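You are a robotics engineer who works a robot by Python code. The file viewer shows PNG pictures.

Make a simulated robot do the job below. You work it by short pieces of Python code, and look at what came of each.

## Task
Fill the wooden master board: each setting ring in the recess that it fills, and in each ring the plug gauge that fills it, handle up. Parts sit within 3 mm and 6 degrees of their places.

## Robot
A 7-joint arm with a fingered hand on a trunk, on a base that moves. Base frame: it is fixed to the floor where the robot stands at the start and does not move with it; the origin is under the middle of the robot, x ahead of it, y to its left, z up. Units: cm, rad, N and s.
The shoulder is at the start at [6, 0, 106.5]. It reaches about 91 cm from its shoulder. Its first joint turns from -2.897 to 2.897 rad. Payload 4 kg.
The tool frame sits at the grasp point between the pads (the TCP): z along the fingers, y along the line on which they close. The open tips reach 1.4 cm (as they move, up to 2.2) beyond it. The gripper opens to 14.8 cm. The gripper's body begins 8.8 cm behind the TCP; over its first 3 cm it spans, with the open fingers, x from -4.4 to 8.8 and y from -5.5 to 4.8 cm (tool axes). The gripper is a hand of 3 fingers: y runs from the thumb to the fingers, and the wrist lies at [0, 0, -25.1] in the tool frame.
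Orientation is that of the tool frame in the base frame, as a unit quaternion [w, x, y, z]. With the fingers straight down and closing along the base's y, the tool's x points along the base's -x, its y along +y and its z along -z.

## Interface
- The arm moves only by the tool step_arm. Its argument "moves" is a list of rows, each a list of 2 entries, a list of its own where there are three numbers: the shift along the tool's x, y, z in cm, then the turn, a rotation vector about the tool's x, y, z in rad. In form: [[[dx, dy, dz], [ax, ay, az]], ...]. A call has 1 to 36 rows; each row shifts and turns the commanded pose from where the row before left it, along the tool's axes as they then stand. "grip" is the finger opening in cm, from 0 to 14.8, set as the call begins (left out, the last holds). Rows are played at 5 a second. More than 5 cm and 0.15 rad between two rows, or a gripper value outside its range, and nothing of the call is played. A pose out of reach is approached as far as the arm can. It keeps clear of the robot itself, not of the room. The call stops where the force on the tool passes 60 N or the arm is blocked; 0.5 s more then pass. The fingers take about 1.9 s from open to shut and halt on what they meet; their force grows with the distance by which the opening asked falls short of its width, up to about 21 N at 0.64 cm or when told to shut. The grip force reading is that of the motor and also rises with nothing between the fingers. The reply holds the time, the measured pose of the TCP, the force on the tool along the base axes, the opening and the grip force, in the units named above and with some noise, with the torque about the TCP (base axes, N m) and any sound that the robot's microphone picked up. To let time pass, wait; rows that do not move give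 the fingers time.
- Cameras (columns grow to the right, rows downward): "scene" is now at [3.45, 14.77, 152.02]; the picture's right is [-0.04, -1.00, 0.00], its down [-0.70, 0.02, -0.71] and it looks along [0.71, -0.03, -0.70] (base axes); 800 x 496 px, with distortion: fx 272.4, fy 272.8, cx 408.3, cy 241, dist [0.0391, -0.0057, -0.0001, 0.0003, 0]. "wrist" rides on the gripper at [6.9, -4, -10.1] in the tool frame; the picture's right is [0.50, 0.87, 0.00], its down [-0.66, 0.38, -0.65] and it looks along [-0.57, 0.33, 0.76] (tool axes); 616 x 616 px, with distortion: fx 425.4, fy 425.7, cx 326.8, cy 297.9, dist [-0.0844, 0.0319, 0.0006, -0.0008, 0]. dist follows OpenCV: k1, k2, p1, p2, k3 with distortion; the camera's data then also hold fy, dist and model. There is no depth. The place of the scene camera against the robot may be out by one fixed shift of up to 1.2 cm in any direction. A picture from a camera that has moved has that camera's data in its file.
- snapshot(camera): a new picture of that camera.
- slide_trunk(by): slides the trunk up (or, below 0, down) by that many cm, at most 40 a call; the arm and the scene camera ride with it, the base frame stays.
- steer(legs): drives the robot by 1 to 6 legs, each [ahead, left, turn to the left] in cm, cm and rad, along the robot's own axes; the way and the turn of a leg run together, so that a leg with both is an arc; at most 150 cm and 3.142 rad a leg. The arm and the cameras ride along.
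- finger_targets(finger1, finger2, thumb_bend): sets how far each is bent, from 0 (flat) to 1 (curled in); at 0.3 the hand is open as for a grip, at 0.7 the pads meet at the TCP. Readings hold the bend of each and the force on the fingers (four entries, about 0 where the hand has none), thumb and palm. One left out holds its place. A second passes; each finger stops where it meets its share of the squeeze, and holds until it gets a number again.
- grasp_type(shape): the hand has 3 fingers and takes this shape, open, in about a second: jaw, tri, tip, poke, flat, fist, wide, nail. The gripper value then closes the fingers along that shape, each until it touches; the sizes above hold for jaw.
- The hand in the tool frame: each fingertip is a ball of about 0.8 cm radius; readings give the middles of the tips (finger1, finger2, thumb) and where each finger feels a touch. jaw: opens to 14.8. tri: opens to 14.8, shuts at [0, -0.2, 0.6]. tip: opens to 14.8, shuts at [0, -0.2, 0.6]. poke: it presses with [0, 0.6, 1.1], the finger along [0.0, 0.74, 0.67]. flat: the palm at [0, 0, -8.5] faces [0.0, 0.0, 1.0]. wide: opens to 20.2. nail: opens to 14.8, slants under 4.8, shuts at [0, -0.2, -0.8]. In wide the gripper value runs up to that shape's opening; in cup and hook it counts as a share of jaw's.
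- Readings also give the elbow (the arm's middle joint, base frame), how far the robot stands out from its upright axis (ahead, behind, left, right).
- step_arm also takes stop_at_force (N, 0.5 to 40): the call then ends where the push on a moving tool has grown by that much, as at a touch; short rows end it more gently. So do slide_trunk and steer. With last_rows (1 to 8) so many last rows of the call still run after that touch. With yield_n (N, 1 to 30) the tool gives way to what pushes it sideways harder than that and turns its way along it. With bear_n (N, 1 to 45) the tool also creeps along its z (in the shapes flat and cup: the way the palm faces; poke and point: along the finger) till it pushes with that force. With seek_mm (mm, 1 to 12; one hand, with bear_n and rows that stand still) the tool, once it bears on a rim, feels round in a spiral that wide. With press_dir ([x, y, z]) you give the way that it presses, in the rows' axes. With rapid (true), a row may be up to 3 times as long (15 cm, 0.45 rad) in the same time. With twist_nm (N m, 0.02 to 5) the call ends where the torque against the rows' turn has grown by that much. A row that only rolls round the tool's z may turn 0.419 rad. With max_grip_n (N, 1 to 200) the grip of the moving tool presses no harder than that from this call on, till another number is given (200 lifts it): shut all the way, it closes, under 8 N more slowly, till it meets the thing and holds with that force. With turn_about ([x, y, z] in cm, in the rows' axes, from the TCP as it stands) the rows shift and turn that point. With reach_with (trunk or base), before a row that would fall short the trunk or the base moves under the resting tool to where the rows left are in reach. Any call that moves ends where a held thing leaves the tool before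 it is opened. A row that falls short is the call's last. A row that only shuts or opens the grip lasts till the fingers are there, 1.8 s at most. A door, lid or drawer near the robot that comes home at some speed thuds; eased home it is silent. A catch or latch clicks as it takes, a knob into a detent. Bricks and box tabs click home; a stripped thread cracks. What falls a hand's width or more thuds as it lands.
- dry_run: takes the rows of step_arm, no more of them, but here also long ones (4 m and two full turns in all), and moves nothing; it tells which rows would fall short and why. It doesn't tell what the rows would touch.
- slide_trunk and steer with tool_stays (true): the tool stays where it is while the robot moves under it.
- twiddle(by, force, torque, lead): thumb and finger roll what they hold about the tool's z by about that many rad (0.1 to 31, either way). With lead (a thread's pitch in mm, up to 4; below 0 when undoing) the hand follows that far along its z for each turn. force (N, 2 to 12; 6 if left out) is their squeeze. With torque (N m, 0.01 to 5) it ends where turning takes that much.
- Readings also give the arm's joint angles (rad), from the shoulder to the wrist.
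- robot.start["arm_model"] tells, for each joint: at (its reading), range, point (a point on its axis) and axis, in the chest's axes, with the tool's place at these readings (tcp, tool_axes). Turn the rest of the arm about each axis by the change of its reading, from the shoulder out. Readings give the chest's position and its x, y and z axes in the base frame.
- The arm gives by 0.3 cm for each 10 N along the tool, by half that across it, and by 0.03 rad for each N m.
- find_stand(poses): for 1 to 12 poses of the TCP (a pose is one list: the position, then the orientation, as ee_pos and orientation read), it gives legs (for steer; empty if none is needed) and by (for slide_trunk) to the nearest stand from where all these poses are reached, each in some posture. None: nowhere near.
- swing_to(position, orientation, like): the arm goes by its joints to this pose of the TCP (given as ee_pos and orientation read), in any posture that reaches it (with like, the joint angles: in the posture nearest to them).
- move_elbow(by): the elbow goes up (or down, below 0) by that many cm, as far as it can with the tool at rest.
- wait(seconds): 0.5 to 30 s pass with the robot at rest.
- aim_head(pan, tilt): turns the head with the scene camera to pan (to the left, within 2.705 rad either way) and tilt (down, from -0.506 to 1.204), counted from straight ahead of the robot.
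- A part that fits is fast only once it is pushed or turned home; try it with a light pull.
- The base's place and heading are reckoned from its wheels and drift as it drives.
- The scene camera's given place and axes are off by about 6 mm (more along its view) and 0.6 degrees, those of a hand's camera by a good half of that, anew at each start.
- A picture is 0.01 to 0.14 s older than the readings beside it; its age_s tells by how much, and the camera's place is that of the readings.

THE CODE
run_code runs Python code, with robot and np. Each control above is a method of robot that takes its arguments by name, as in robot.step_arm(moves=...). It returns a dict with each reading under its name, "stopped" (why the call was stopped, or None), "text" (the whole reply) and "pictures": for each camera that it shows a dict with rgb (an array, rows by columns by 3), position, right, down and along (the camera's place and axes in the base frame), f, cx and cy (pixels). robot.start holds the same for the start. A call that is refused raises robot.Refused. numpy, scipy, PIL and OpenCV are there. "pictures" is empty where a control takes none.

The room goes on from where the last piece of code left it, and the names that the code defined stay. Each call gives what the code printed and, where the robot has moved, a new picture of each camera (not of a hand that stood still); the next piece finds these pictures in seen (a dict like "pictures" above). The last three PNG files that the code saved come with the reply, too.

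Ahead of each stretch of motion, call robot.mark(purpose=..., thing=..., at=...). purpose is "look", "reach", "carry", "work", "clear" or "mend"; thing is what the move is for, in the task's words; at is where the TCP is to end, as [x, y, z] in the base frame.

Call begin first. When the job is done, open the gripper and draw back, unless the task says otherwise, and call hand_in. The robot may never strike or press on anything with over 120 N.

Request:
begin()

```text
The code runs in /workdir/runs/start0.
clock: 0.0
ee_pos: [38.73, -8.22, 108.26]
orientation: [0.0, 0.0, 1.0, -0.001]
wrist_force: [-0.3, 0.0, -0.7]
wrist_torque: [0.0, 0.04, -0.02]
grip_width: 14.8
grasp_force: 0.1
shape: jaw
bend: [0.3, 0.3, 0.3]
finger forces: [0.0, 0.0, 0.0, 0.0, 0.0, 0.0]
fingertips: [[7.08, 4.13, 0.61], [-7.1, 4.14, 0.63], [0.01, -8.25, 0.61]]
joint angles: [-0.058, -0.054, -0.291, 1.948, -0.016, 1.246, -1.799]
elbow: [7.65, -0.74, 140.39]
trunk travel left (down, up): [-50.0, 9.0]
robot x, y, heading: [-0.21, -0.23, 0.002]
stands out: [47.0, 28.5, 32.9, 26.1]
chest position: [0.0, -0.03, 106.49]
chest axes: [[1.0, 0.0, 0.0], [0.0, 1.0, -0.0001], [0.0, 0.0001, 1.0]]
head pan, tilt: [-0.035, 0.777]
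at 0 s; pictures: scene, wrist
```

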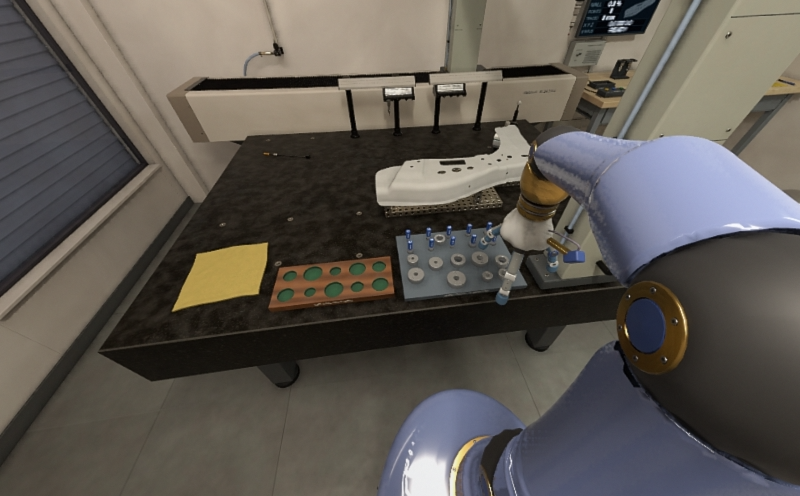

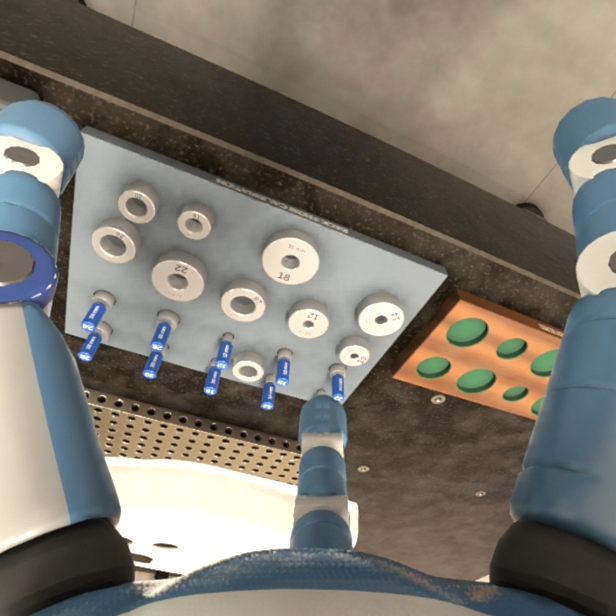

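```python
import cv2, json
from PIL import Image
s=robot.start
print(s.keys())
for k,v in s.items():
    if k not in('pictures',): print(k, v)
for n,p in s['pictures'].items():
    print(n,{k:v for k,v in p.items() if k!='rgb'})
def save(img,name):
    Image.fromarray(np.asarray(img).astype(np.uint8)).save(name)
def crop(p,x0,y0,x1,y1,z,name):
    im=p['rgb'] if isinstance(p,dict) else p
    c=cv2.resize(im[y0:y1,x0:x1],None,fx=z,fy=z,interpolation=cv2.INTER_CUBIC)
    save(c,name); return c
crop(s['pictures']['scene'],260,210,540,320,5,'a.png')
crop(s['pictures']['wrist'],50,110,460,430,3,'b.png')
```

```text
dict_keys(['stopped', 'text', 'clock', 'ee_pos', 'orientation', 'wrist_force', 'wrist_torque', 'grip_width', 'grasp_force', 'shape', 'bend', 'finger forces', 'fingertips', 'joint angles', 'elbow', 'trunk travel left (down, up)', 'robot x, y, heading', 'stands out', 'chest position', 'chest axes', 'head pan, tilt', 'pictures', 'arm_model'])
stopped None
text clock: 0.0
ee_pos: [38.73, -8.22, 108.26]
orientation: [0.0, 0.0, 1.0, -0.001]
wrist_force: [-0.3, 0.0, -0.7]
wrist_torque: [0.0, 0.04, -0.02]
grip_width: 14.8
grasp_force: 0.1
shape: jaw
bend: [0.3, 0.3, 0.3]
finger forces: [0.0, 0.0, 0.0, 0.0, 0.0, 0.0]
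fingertips: [[7.08, 4.13, 0.61], [-7.1, 4.14, 0.63], [0.01, -8.25, 0.61]]
joint angles: [-0.058, -0.054, -0.291, 1.948, -0.016, 1.246, -1.799]
elbow: [7.65, -0.74, 140.39]
trunk travel left (down, up): [-50.0, 9.0]
robot x, y, heading: [-0.21, -0.23, 0.002]
stands out: [47.0, 28.5, 32.9, 26.1]
chest position: [0.0, -0.03, 106.49]
chest axes: [[1.0, 0.0, 0.0], [0.0, 1.0, -0.0001], [0.0, 0.0001, 1.0]]
head pan, tilt: [-0.035, 0.777]
clock 0.0
ee_pos [38.73, -8.22, 108.26]
orientation [0.0, 0.0, 1.0, -0.001]
wrist_force [-0.3, 0.0, -0.7]
wrist_torque [0.0, 0.04, -0.02]
grip_width 14.8
grasp_force 0.1
shape jaw
bend [0.3, 0.3, 0.3]
finger forces [0.0, 0.0, 0.0, 0.0, 0.0, 0.0]
fingertips [[7.08, 4.13, 0.61], [-7.1, 4.14, 0.63], [0.01, -8.25, 0.61]]
joint angles [-0.058, -0.054, -0.291, 1.948, -0.016, 1.246, -1.799]
elbow [7.65, -0.74, 140.39]
trunk travel left (down, up) [-50.0, 9.0]
robot x, y, heading [-0.21, -0.23, 0.002]
stands out [47.0, 28.5, 32.9, 26.1]
chest position [0.0, -0.03, 106.49]
chest axes [[1.0, 0.0, 0.0], [0.0, 1.0, -0.0001], [0.0, 0.0001, 1.0]]
head pan, tilt [-0.035, 0.777]
arm_model {'at': [-0.05725, -0.05341, -0.29182, 1.94709, -0.01606, 1.24547, -1.79996], 'range': [[-2.86234, 2.86234], [-1.46608, 2.05949], [-2.56563, 2.56563], [0.03491, 2.56563], [-2.86234, 2.86234], [-2.00713, 2.00713], [-3.00197, 3.00197]], 'point': [[6.0, 0.0, -16.17], [6.0, -0.01, 0.02], [5.46, -0.04, 10.1], [7.75, -0.96, 33.82], [18.43, -3.51, 33.97], [38.72, -8.24, 26.94], [38.72, -8.24, 19.94]], 'axis': [[0.0, 0.0001, -1.0], [-0.0571, 0.9984, 0.0001], [-0.0532, -0.0031, 0.9986], [0.2322, 0.9726, 0.0154], [0.9228, -0.2152, -0.3195], [0.2272, 0.9738, 0.0002], [0.0, 0.0001, -1.0]], 'slides': [False, False, False, False, False, False, False], 'tcp': [38.72, -8.24, 1.88], 'tool_axes':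 [[-1.0, 0.0, 0.0], [0.0, 1.0, 0.0001], [0.0, 0.0001, -1.0]]}
scene {'position': array([  3.45,  14.77, 152.02]), 'right': array([-3.540e-02, -9.994e-01,  1.000e-04]), 'down': array([-0.7002,  0.0248, -0.7135]), 'along': array([ 0.7131, -0.0253, -0.7006]), 'f': 272.4, 'cx': 408.3, 'cy': 241.0, 'fy': 272.8, 'dist': array([ 0.0391, -0.0057, -0.0001,  0.0003,  0.    ]), 'model': 'radial', 'age_s': 0.103}
wrist {'position': array([ 31.85, -12.25, 118.43]), 'right': array([-5.001e-01,  8.659e-01,  1.000e-04]), 'down': array([0.6564, 0.379 , 0.6523]), 'along': array([ 0.5649,  0.3263, -0.758 ]), 'f': 425.4, 'cx': 326.8, 'cy': 297.9, 'fy': 425.7, 'dist': array([-0.0844,  0.0319,  0.0006, -0.0008,  0.    ]), 'model': 'radial', 'age_s': 0.113}
at 0 s; pictures: a.png, b.png
```

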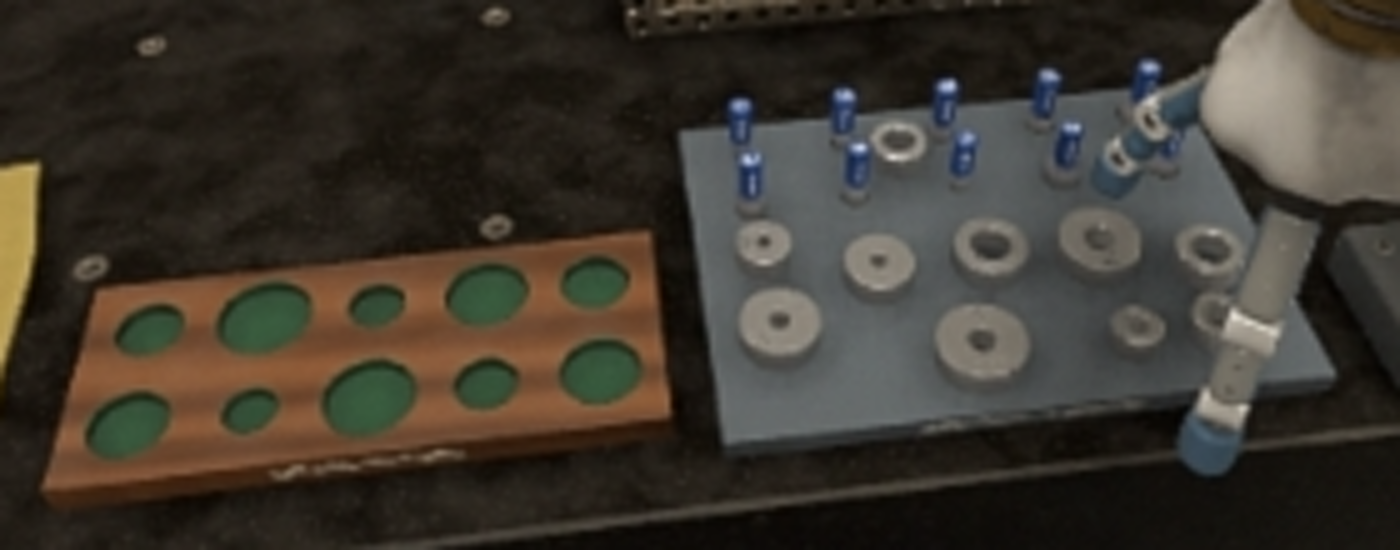

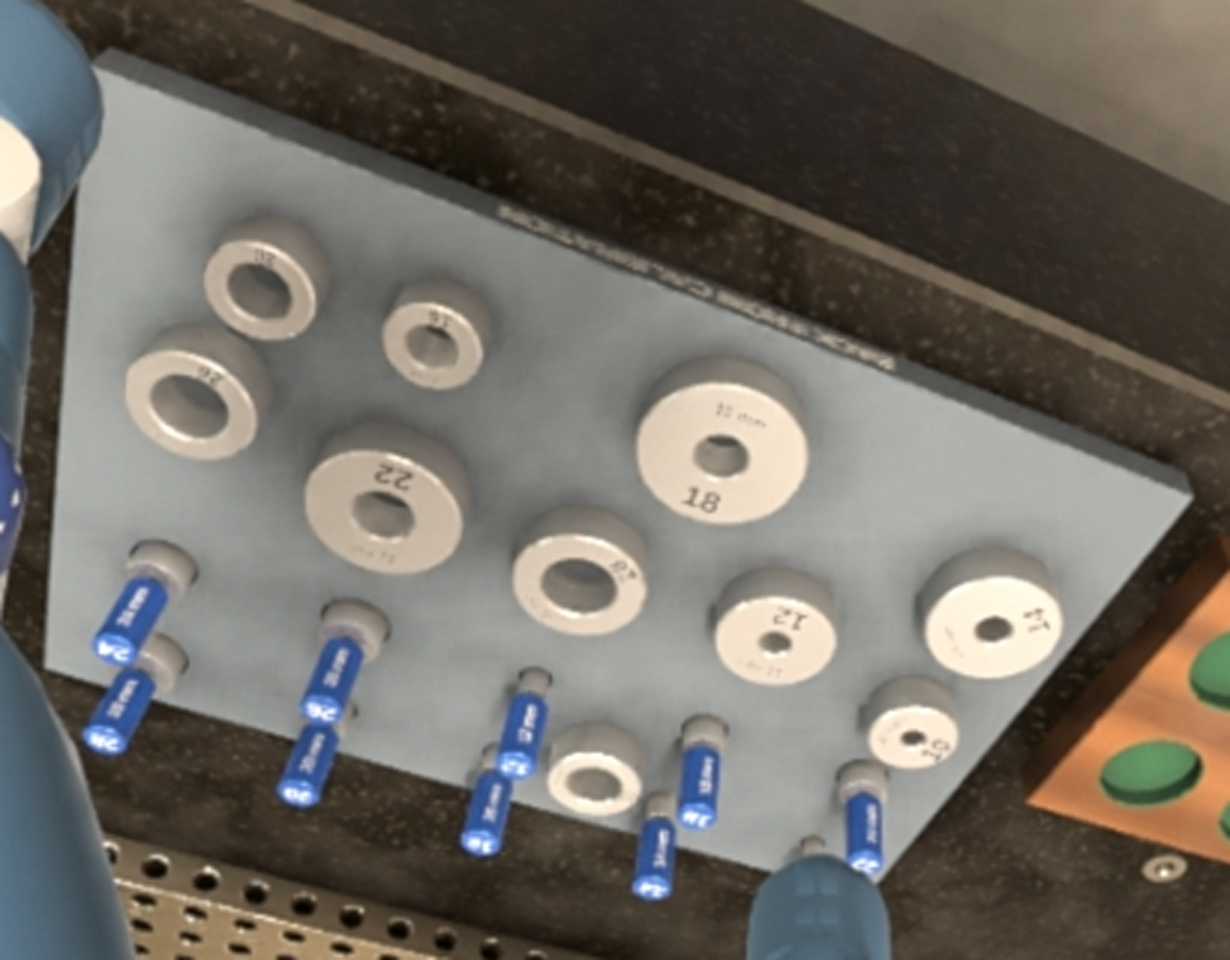

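```python
from scipy.spatial.transform import Rotation as Rot
from scipy.optimize import least_squares
def Kd(p): return np.array([[p['f'],0,p['cx']],[0,p['fy'],p['cy']],[0,0,1.]]), np.array(p['dist'],float)
def Rc(p):
    R=np.array([p['right'],p['down'],p['along']],float).T
    u,_,vt=np.linalg.svd(R); return u@vt
def rays(p,uv):
    K,d=Kd(p); uv=np.asarray(uv,float).reshape(-1,1,2)
    n=cv2.undistortPointsIter(uv,K,d,None,None,(cv2.TERM_CRITERIA_COUNT|cv2.TERM_CRITERIA_EPS,50,1e-10)).reshape(-1,2)
    r=np.c_[n,np.ones(len(n))]@Rc(p).T
    return r/np.linalg.norm(r,axis=1)[:,None]
def proj(p,X):
    X=np.asarray(X,float).reshape(-1,3)
    c=(X-p['position'])@Rc(p)
    x=c[:,0]/c[:,2]; y=c[:,1]/c[:,2]; k1,k2,p1,p2,k3=p['dist']
    r2=x*x+y*y; f=1+k1*r2+k2*r2*r2+k3*r2**3
    xd=x*f+2*p1*x*y+p2*(r2+2*x*x); yd=y*f+p1*(r2+2*y*y)+2*p2*x*y
    return np.c_[p['f']*xd+p['cx'],p['fy']*yd+p['cy']]
def onz(p,uv,z):
    r=rays(p,uv); t=(z-p['position'][2])/r[:,2]
    return p['position']+r*t[:,None]
def tri(obs):
    A=np.zeros((3,3));b=np.zeros(3);L=[]
    for p,uv in obs:
        r=rays(p,uv)[0]; M=np.eye(3)-np.outer(r,r); A+=M; b+=M@p['position']; L.append((M,p['position']))
    X=np.linalg.solve(A,b)
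    return X,[np.linalg.norm(M@(X-o)) for M,o in L]
def snap(cam,n=6):
    ps=[robot.snapshot(camera=cam)['pictures'][cam] for i in range(n)]
    q=dict(ps[-1]); q['rgb']=np.mean([p['rgb'].astype(np.float32) for p in ps],axis=0)
    for k in('position','right','down','along'): q[k]=np.mean([p[k] for p in ps],axis=0)
    return q
r=robot.snapshot(camera='scene'); print(r.keys(), r['text'])
S0=snap('scene',10); W0=snap('wrist',10)
np.set_printoptions(precision=2,suppress=True,linewidth=160)
sc=lambda x,y:(260+(x+.5)/5-.5,210+(y+.5)/5-.5)
wc=lambda x,y:(50+(x+.5)/3-.5,110+(y+.5)/3-.5)
pairs={'18':((982,341),(721,454)),'14':((780,320),(993,629)),'12':((879,260),(774,642)),'10':((764,241),(913,738)),'28':((990,243),(580,584)),'22':((1099,236),(384,514)),'26':((1210,247),(191,405)),'16':((1137,325),(433,347)),'24':((897,141),(594,784)),
'trayNL':((724,443),(1192,497)),'trayNR':((1334,376),(95,66)),'boardFR':((651,233),(1029,801)),'screw':((497,227),(1164,868)),'p22':((750,158),(866,866)),'p18':((858,148),(696,819)),'p12':((963,136),(514,768))}
for k,(a,b) in pairs.items(): print(k,*tri([(S0,sc(*a)),(W0,wc(*b))]))
crop(S0,260,210,540,320,5,'a.png')
crop(W0,50,110,460,430,3,'b.png')
```

```text
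dict_keys(['stopped', 'text', 'taken', 'pictures']) taken
18 [56.72 -2.45 82.24] [np.float64(0.3156482334819994), np.float64(0.31564823348201565)]
14 [58.66 10.42 82.54] [np.float64(0.2829480281501459), np.float64(0.2829480281501421)]
12 [63.79  3.45 82.27] [np.float64(0.2837167390018588), np.float64(0.2837167390018687)]
10 [65.66 11.16 82.43] [np.float64(0.2622992318444852), np.float64(0.2622992318444855)]
28 [65.2  -4.36 81.96] [np.float64(0.38383737419319275), np.float64(0.3838373741931899)]
22 [ 65.86 -12.05  81.69] [np.float64(0.3627566539513715), np.float64(0.36275665395135515)]
26 [ 65.   -19.63  81.18] [np.float64(0.3948647109489389), np.float64(0.3948647109489343)]
16 [ 57.7  -12.69  82.13] [np.float64(0.3648876070106571), np.float64(0.3648876070106399)]
24 [75.96  0.82 81.78] [np.float64(0.19419115662133446), np.float64(0.19419115662134168)]
trayNL [50.62 14.21 80.73] [np.float64(0.3259766759116231), np.float64(0.32597667591162793)]
trayNR [ 54.11 -24.68  81.07] [np.float64(0.4170952984001802), np.float64(0.41709529840016824)]
boardFR [67.82 18.97 81.19] [np.float64(0.2538266094576421), np.float64(0.2538266094576216)]
screw [70.93 30.28 78.93] [np.float64(0.21331910345491623), np.float64(0.21331910345492092)]
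p22 [70.92 11.94 85.33] [np.float64(0.20172400048168324), np.float64(0.20172400048170408)]
p18 [72.02  4.28 85.01] [np.float64(0.17738282007778358), np.float64(0.17738282007779355)]
p12 [73.47 -3.41 84.49] [np.float64(0.21113169259518533), np.float64(0.21113169259520145)]
at 0 s; pictures: a.png, b.png
```

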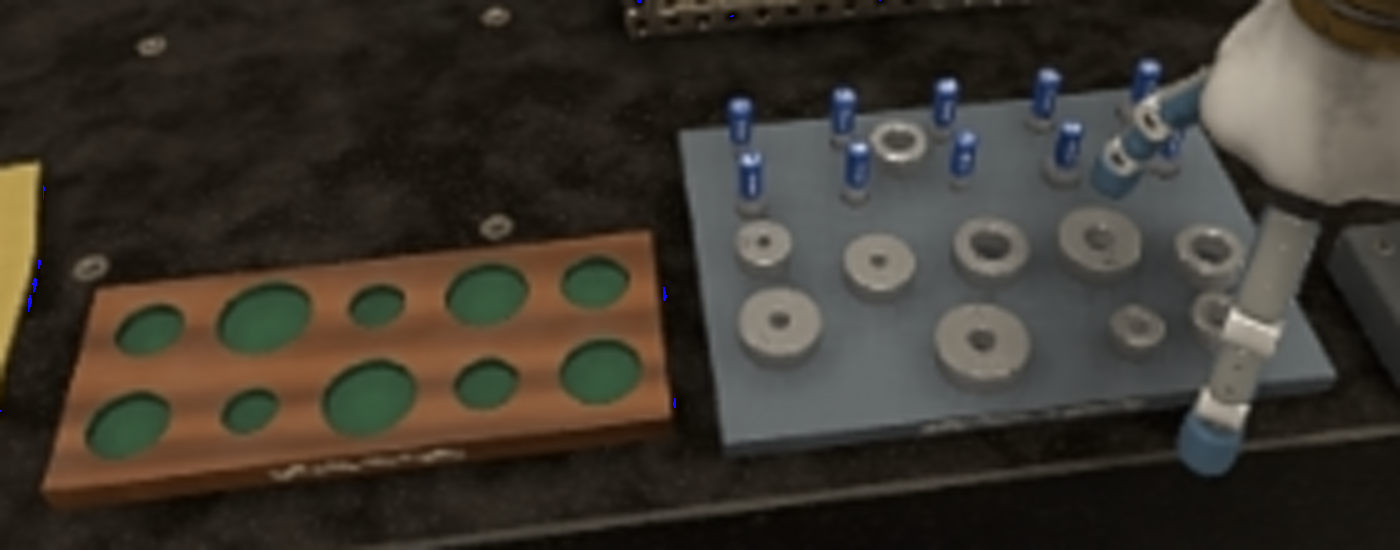

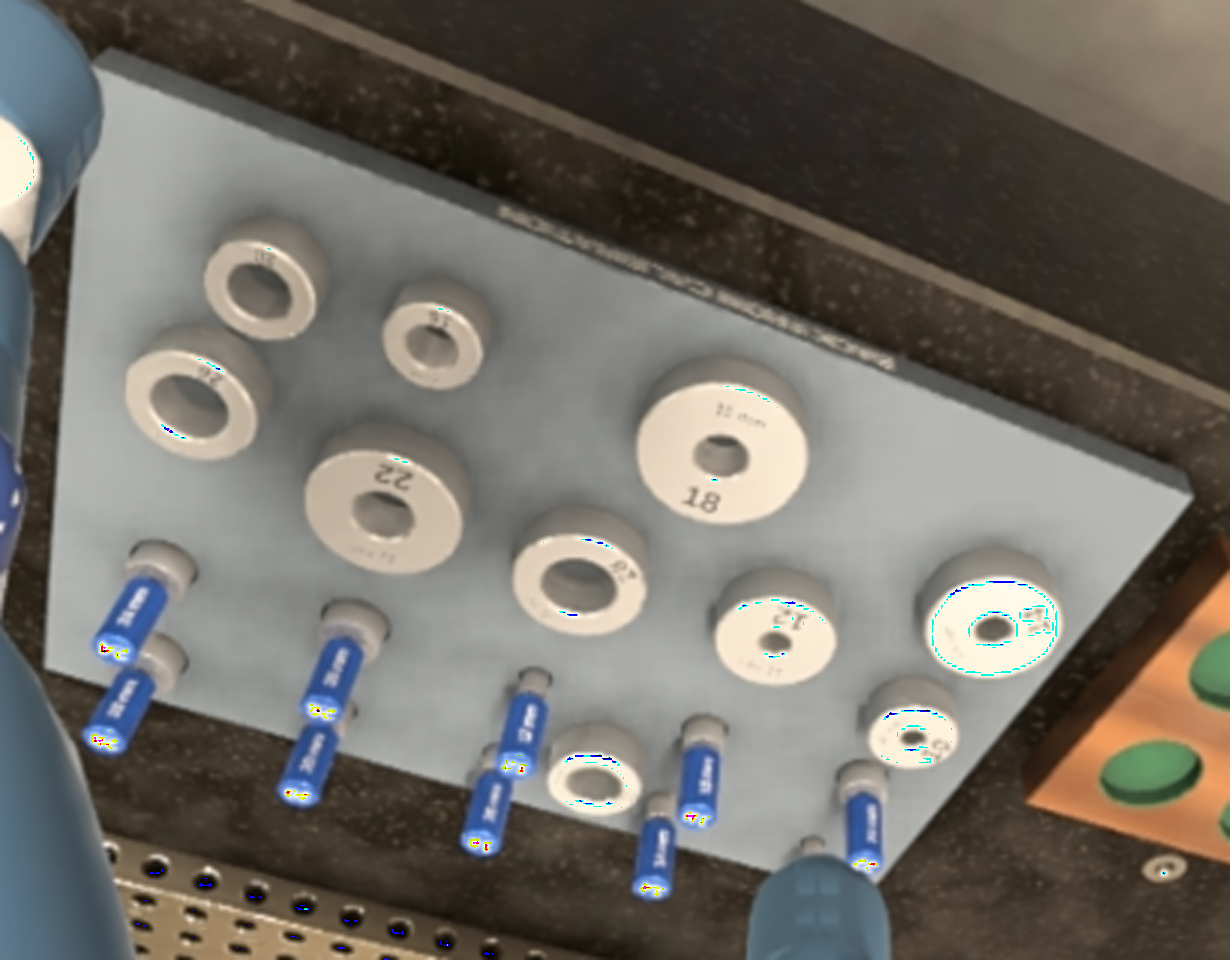

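```python
def save(img,name):
    Image.fromarray(np.clip(np.asarray(img),0,255).astype(np.uint8)).save(name)
print('edge',onz(S0,[(100,351),(300,326),(500,300),(625,286)],79))
print('legs',onz(S0,[(280,385),(540,350)],0))
for z in (20,30,50,70,80): print('dome',z,onz(S0,[(455,390),(380,490),(400,420),(520,425)],z).round(0).tolist())
rec0=[(149,330),(264,318),(377,305),(487,294),(595,282),(128,425),(249,411),(369,398),(487,384),(601,371)]
print(onz(S0,[sc(*a) for a in rec0],81))
pl=[(740,104),(843,94),(946,85),(1048,75),(1148,65),(750,158),(858,148),(963,136),(1070,128)]
print(onz(S0,[sc(*a) for a in pl],85.5))
# top-down rectification
def ortho(p,x0,x1,y0,y1,z,res=0.05):
    xs=np.arange(x1,x0,-res); ys=np.arange(y1,y0,-res)
    Y,X=np.meshgrid(ys,xs)
    uv=proj(p,np.c_[X.ravel(),Y.ravel(),np.full(X.size,z)]).astype(np.float32)
    return cv2.remap(np.asarray(p['rgb'],np.float32),uv[:,0].reshape(X.shape),uv[:,1].reshape(X.shape),cv2.INTER_CUBIC)
save(ortho(S0,44,90,-30,62,81.3,0.06),'a.png')
save(ortho(W0,44,90,-30,62,82,0.06),'b.png')
crop(S0,0,0,800,496,2,'c.png')
q=[0,0,1,0]
print(robot.find_stand(poses=[[80,-19,88]+q,[79,12,88]+q,[61,52,84]+q,[53,52,84]+q,[57,-19,83]+q,[55,12,83]+q])['text'])
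```

```text
edge [[ 39.35  94.8   79.  ]
 [ 43.95  44.59  79.  ]
 [ 50.54 -15.52  79.  ]
 [ 54.71 -56.7   79.  ]]
legs [[ 55.42  78.71   0.  ]
 [ 68.55 -61.39   0.  ]]
dome 20 [[43.0, -7.0, 20.0], [13.0, 24.0, 20.0], [33.0, 17.0, 20.0], [30.0, -31.0, 20.0]]
dome 30 [[40.0, -6.0, 30.0], [12.0, 24.0, 30.0], [31.0, 17.0, 30.0], [28.0, -28.0, 30.0]]
dome 50 [[34.0, -2.0, 50.0], [11.0, 22.0, 50.0], [26.0, 17.0, 50.0], [24.0, -21.0, 50.0]]
dome 70 [[28.0, 1.0, 70.0], [9.0, 21.0, 70.0], [22.0, 16.0, 70.0], [20.0, -14.0, 70.0]]
dome 80 [[25.0, 3.0, 80.0], [9.0, 20.0, 80.0], [20.0, 16.0, 80.0], [18.0, -10.0, 80.0]]
[[60.97 51.68 81.  ]
 [61.69 44.44 81.  ]
 [62.51 37.18 81.  ]
 [63.19 29.95 81.  ]
 [63.98 22.73 81.  ]
 [53.57 50.91 81.  ]
 [54.3  43.77 81.  ]
 [54.98 36.5  81.  ]
 [55.77 29.21 81.  ]
 [56.52 22.03 81.  ]]
[[ 76.64  12.43  85.5 ]
 [ 77.46   4.86  85.5 ]
 [ 78.17  -2.79  85.5 ]
 [ 79.01 -10.48  85.5 ]
 [ 79.85 -18.11  85.5 ]
 [ 71.04  11.92  85.5 ]
 [ 71.77   4.31  85.5 ]
 [ 72.72  -3.23  85.5 ]
 [ 73.27 -10.93  85.5 ]]
legs: [[22.5, 7.5, 0.0]]
by: 0.0
at 0 s; pictures: scene, wrist, a.png, b.png, c.png
```

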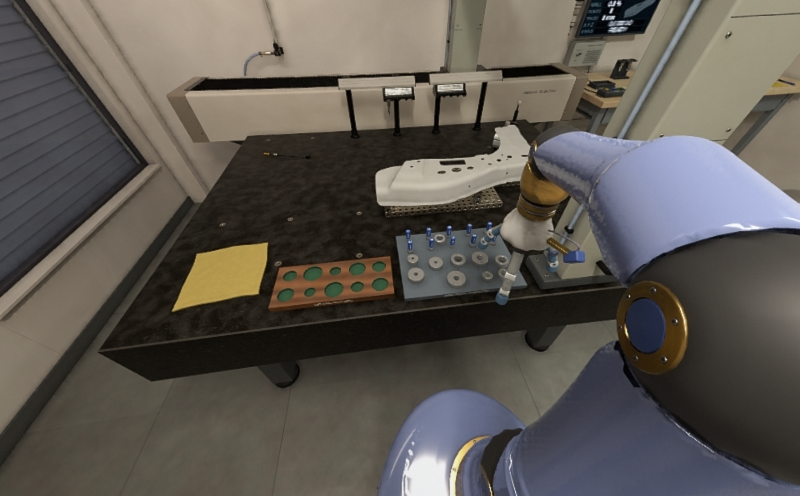

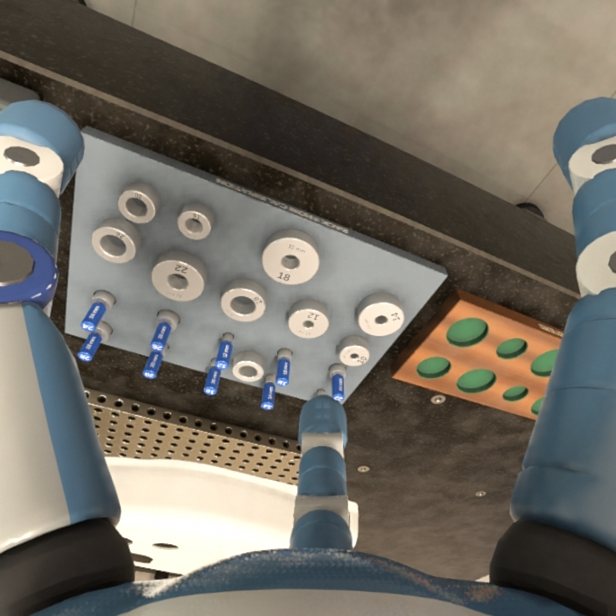

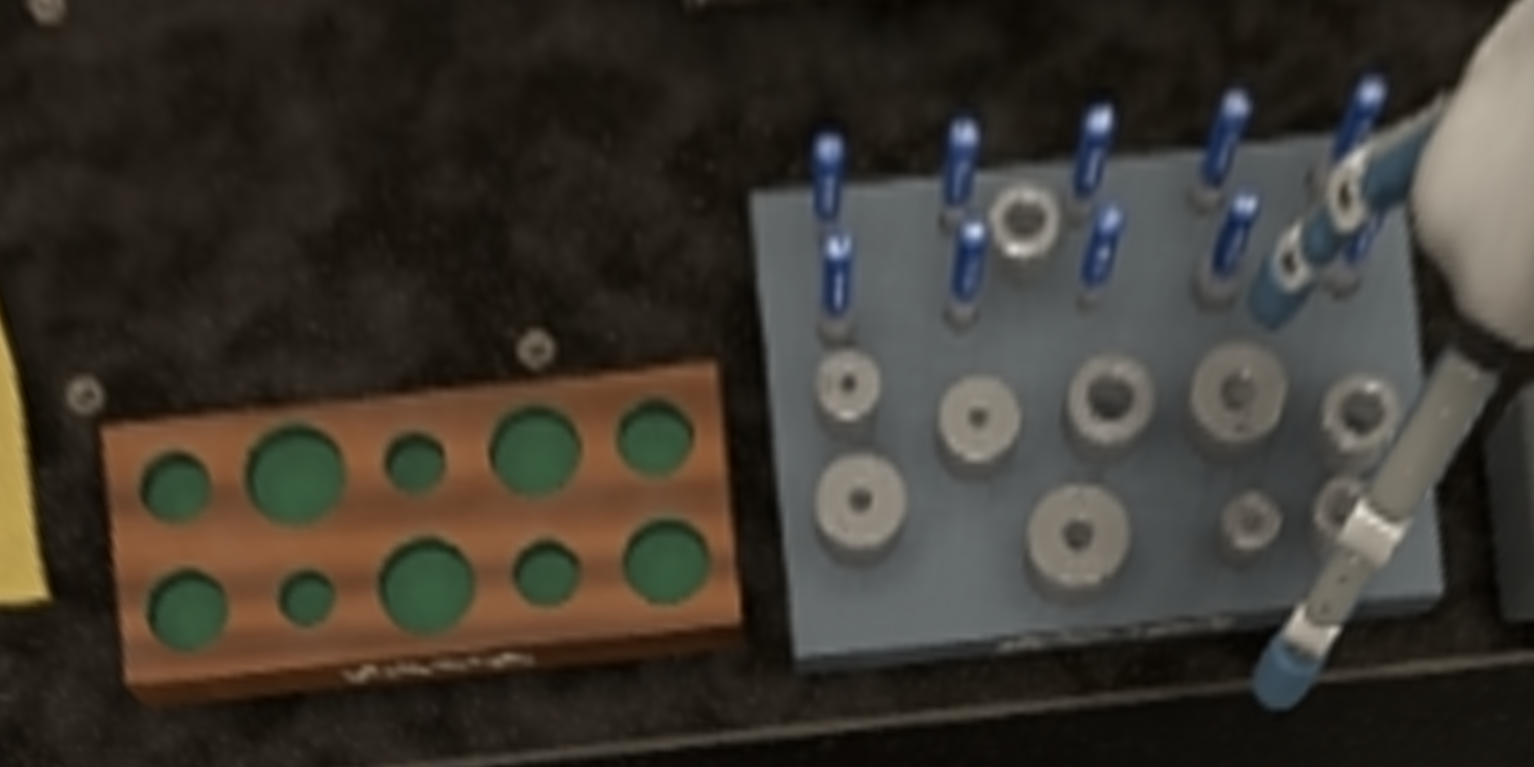

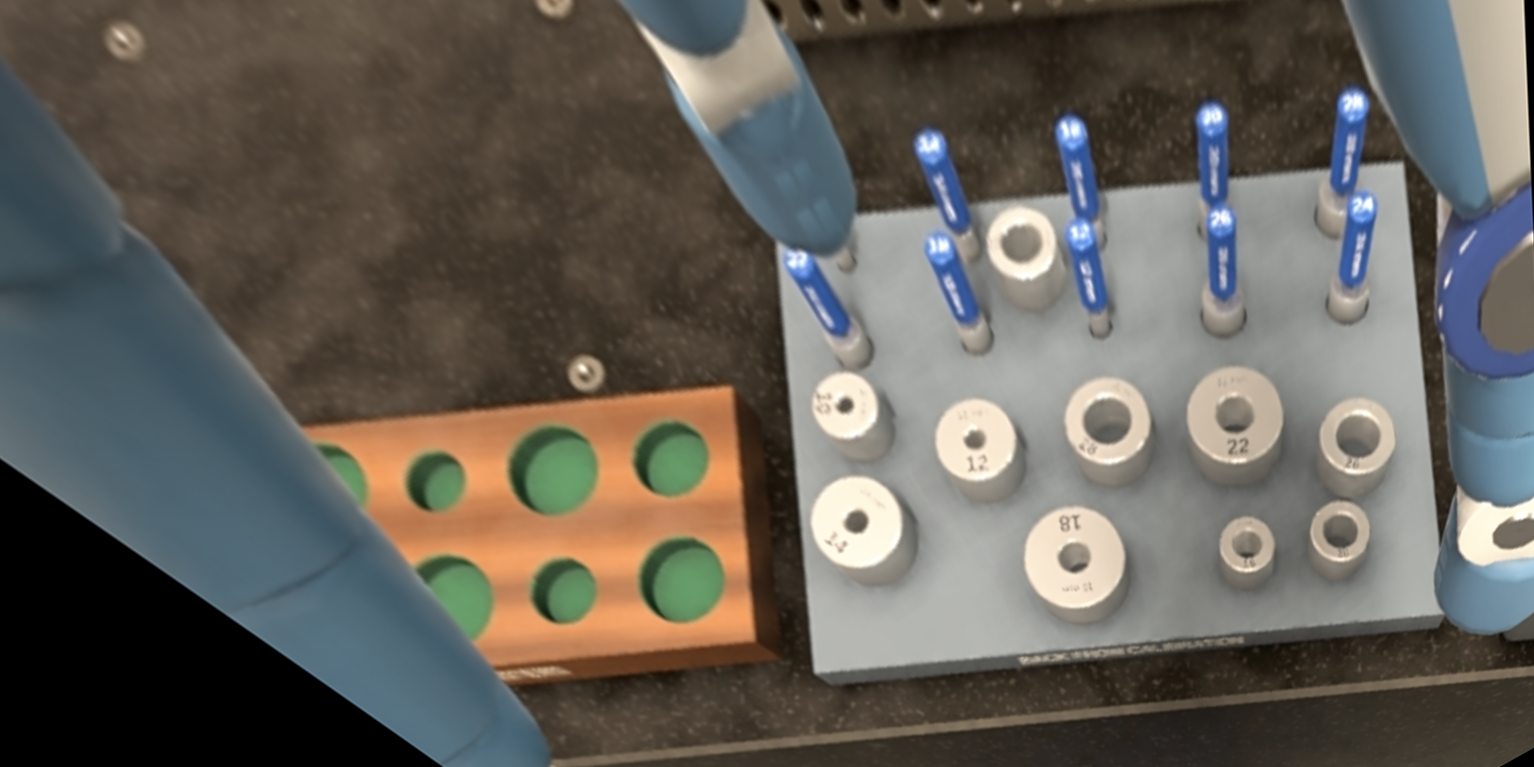

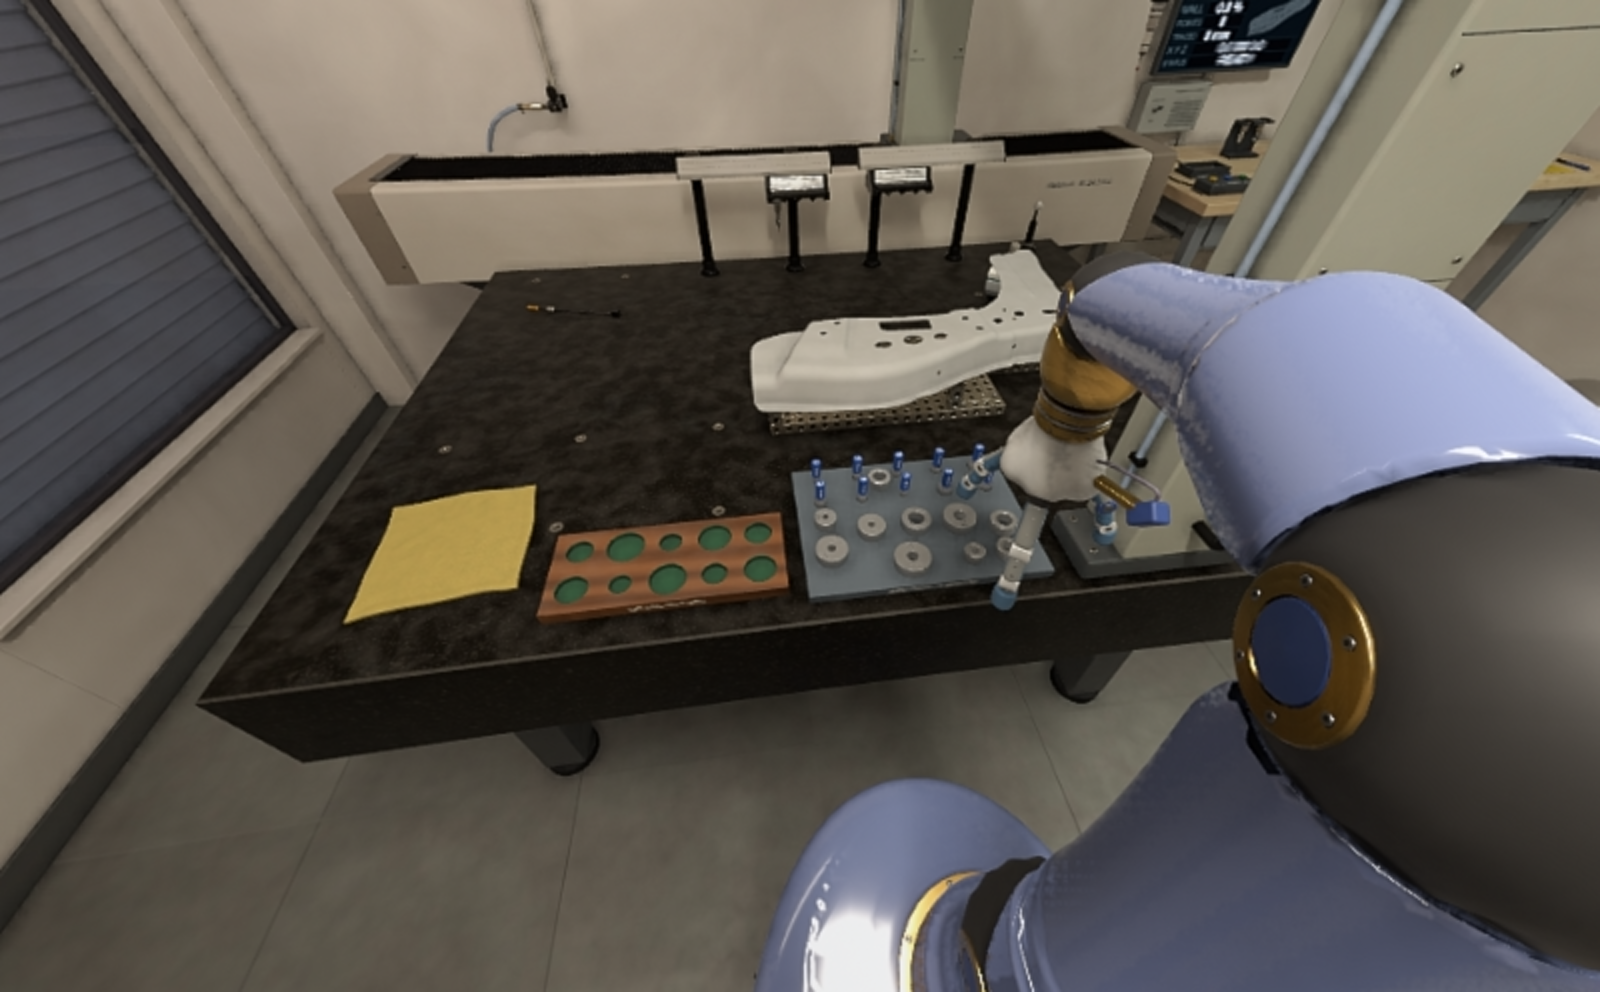

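```python
for x in (70,74,78,82,86,90,100,120):
    print(x,robot.find_stand(poses=[[x,5,88]+q])['text'].replace('\n',' '))
for z in (50,55,60,65): print(z,proj(S0,[39.35,94.8,z]))
crop(S0,350,330,650,496,4,'a.png')
```

```text
70 legs: [[15.0, 0.0, 0.0]] by: 0.0
74 legs: [[15.0, 0.0, 0.0]] by: 0.0
78 legs: [[22.5, 0.0, 0.0]] by: 0.0
82 legs: [[22.5, 7.5, 0.0]] by: 0.0
86 legs: [[22.5, 7.5, 0.0]] by: 0.0
90 legs: [[22.5, 7.5, 0.0]] by: 0.0
100 legs: None by: None
120 legs: None by: None
50 [[167.86 388.12]]
55 [[158.41 382.91]]
60 [[148.18 377.28]]
65 [[137.05 371.18]]
at 0 s; pictures: scene, wrist, a.png
```

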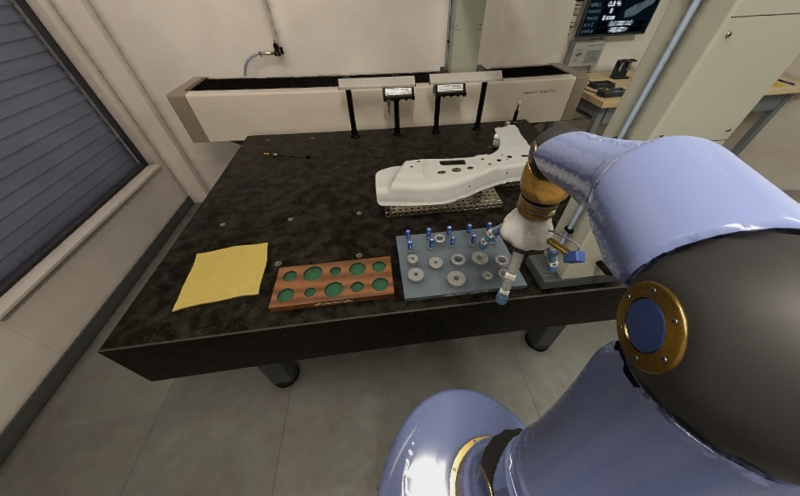

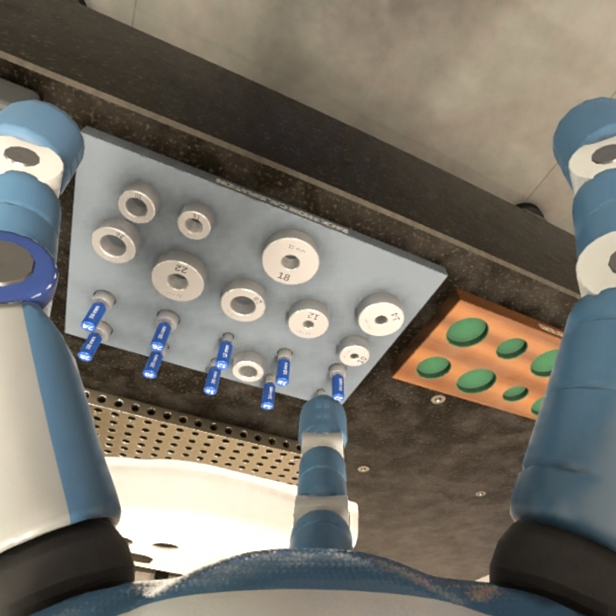

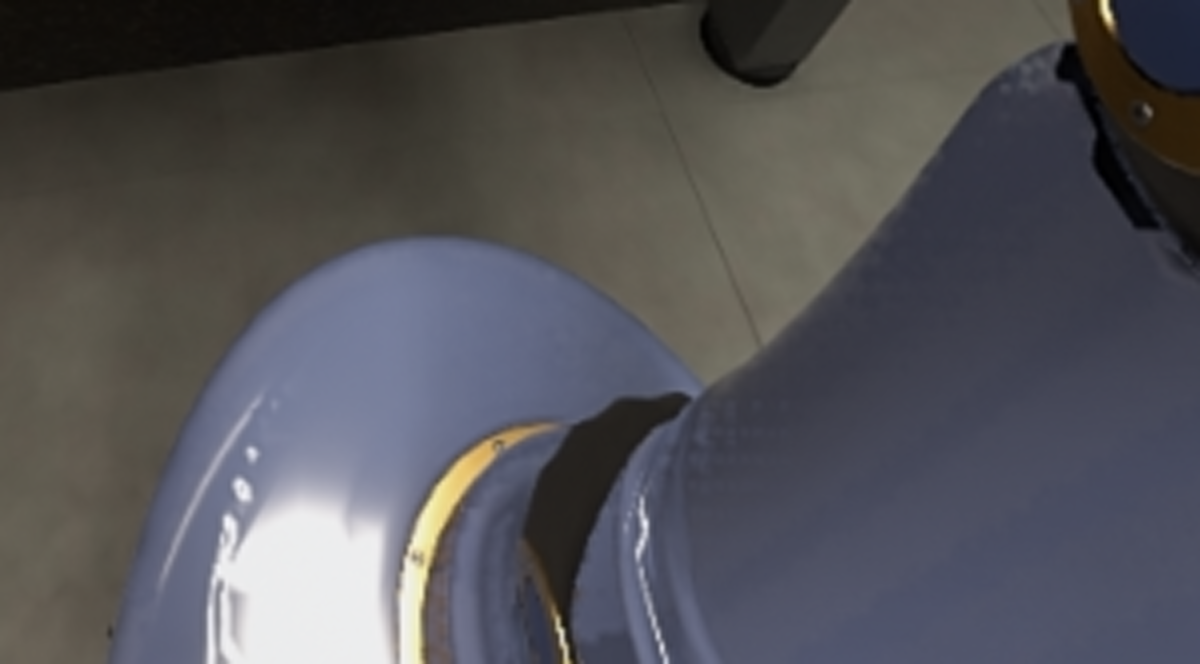

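```python
print(robot.find_stand(poses=[[-100,5,88]+q])['text'])
for x in (66,68,70,72):
  for z in (84,96):
    d=np.array([x,-3,z])-np.array([38.73,-8.22,108.26])
    print(x,z,robot.dry_run(moves=[[[-d[0],d[1],-d[2]],[0,0,0]]])['text'])
```

```text
legs: [[-45.0, 7.5, 0.0], [0.0, 0.0, -1.571]]
by: -10.0
66 84 every row is in reach
fingertips at the last pose, as now bent (base frame): [[58.9, 1.1, 83.5], [73.1, 1.1, 83.5], [66.0, -11.2, 83.5]]
66 96 every row is in reach
fingertips at the last pose, as now bent (base frame): [[58.9, 1.1, 95.5], [73.1, 1.1, 95.5], [66.0, -11.2, 95.5]]
68 84 every row is in reach
fingertips at the last pose, as now bent (base frame): [[60.9, 1.1, 83.5], [75.1, 1.1, 83.5], [68.0, -11.2, 83.5]]
68 96 every row is in reach
fingertips at the last pose, as now bent (base frame): [[60.9, 1.1, 95.5], [75.1, 1.1, 95.5], [68.0, -11.2, 95.5]]
70 84 every row is in reach
fingertips at the last pose, as now bent (base frame): [[62.9, 1.1, 83.5], [77.1, 1.1, 83.5], [70.0, -11.2, 83.5]]
70 96 every row is in reach
fingertips at the last pose, as now bent (base frame): [[62.9, 1.1, 95.5], [77.1, 1.1, 95.5], [70.0, -11.2, 95.5]]
72 84 every row is in reach
fingertips at the last pose, as now bent (base frame): [[64.9, 1.1, 83.5], [79.1, 1.1, 83.5], [72.0, -11.2, 83.5]]
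72 96 would fall short: row 1 (row 1: the arm is stretched; short by 1.5 cm and 0.0 rad; no clear posture reaches the last pose from here; it does with the base 10.0 cm ahead and 0.0 to the left; it does with the tool turned by [0.0, -0.262, 0.0] rad about the base axes; with reach_with the robot looks for a place from which the rows are in reach)
fingertips at the last pose, as now bent (base frame): [[64.9, 1.1, 95.5], [79.1, 1.1, 95.5], [72.0, -11.2, 95.5]]
at 0 s; pictures: scene, wrist
```

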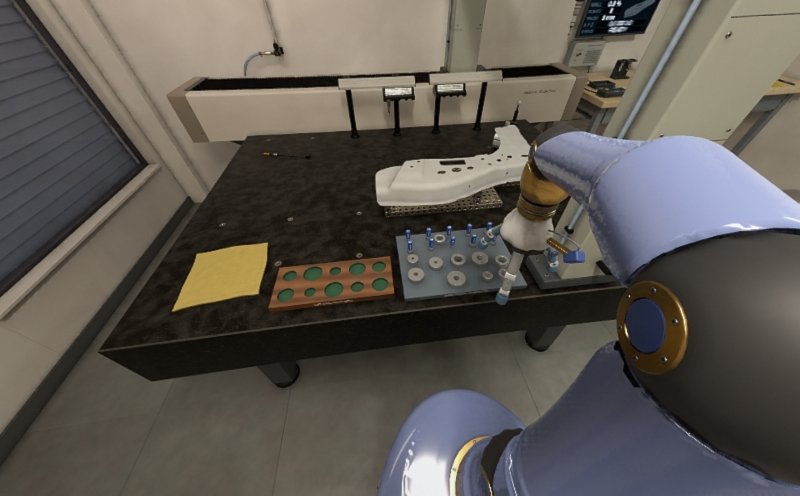

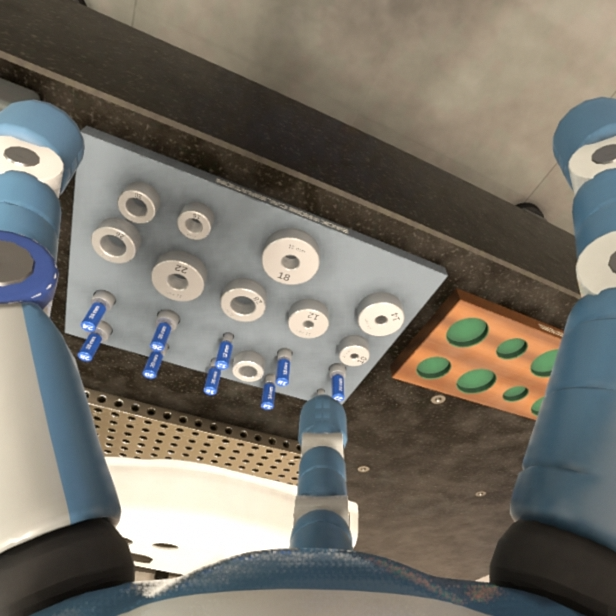

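```python
robot.mark(purpose="reach",thing="setting rings on the tray",at=[57.2,-1.2,108.3])
r=robot.steer(legs=[[18.5,7,0]])
print(r['text'])
S1=snap('scene',8); W1=snap('wrist',8)
print(S1['position'],W1['position'])
save(ortho(S1,44,90,-30,62,81.3,0.06),'a.png')
crop(W1,0,0,616,616,2,'b.png')
```

```text
clock: 1.9
ee_pos: [57.55, -1.28, 108.48]
orientation: [0.0, 0.0, 1.0, -0.001]
wrist_force: [-0.3, 0.6, -0.9]
wrist_torque: [0.01, 0.0, -0.01]
grip_width: 14.8
grasp_force: 0.1
shape: jaw
bend: [0.3, 0.3, 0.3]
finger forces: [0.0, 0.1, 0.0, 0.0, 0.0, 0.1]
fingertips: [[7.08, 4.13, 0.61], [-7.1, 4.14, 0.63], [0.01, -8.25, 0.61]]
joint angles: [-0.058, -0.052, -0.291, 1.946, -0.016, 1.246, -1.799]
elbow: [26.59, 6.21, 140.33]
trunk travel left (down, up): [-50.0, 9.0]
robot x, y, heading: [18.72, 7.29, -0.001]
stands out: [47.0, 34.2, 32.8, 31.7]
chest position: [18.81, 7.08, 106.57]
chest axes: [[1.0, -0.0005, 0.0002], [0.0005, 1.0, 0.0001], [-0.0002, -0.0001, 1.0]]
head pan, tilt: [-0.035, 0.777]
[ 22.19  21.9  152.02] [ 50.72  -5.06 118.62]
at 2 s; pictures: scene, wrist, a.png, b.png
```

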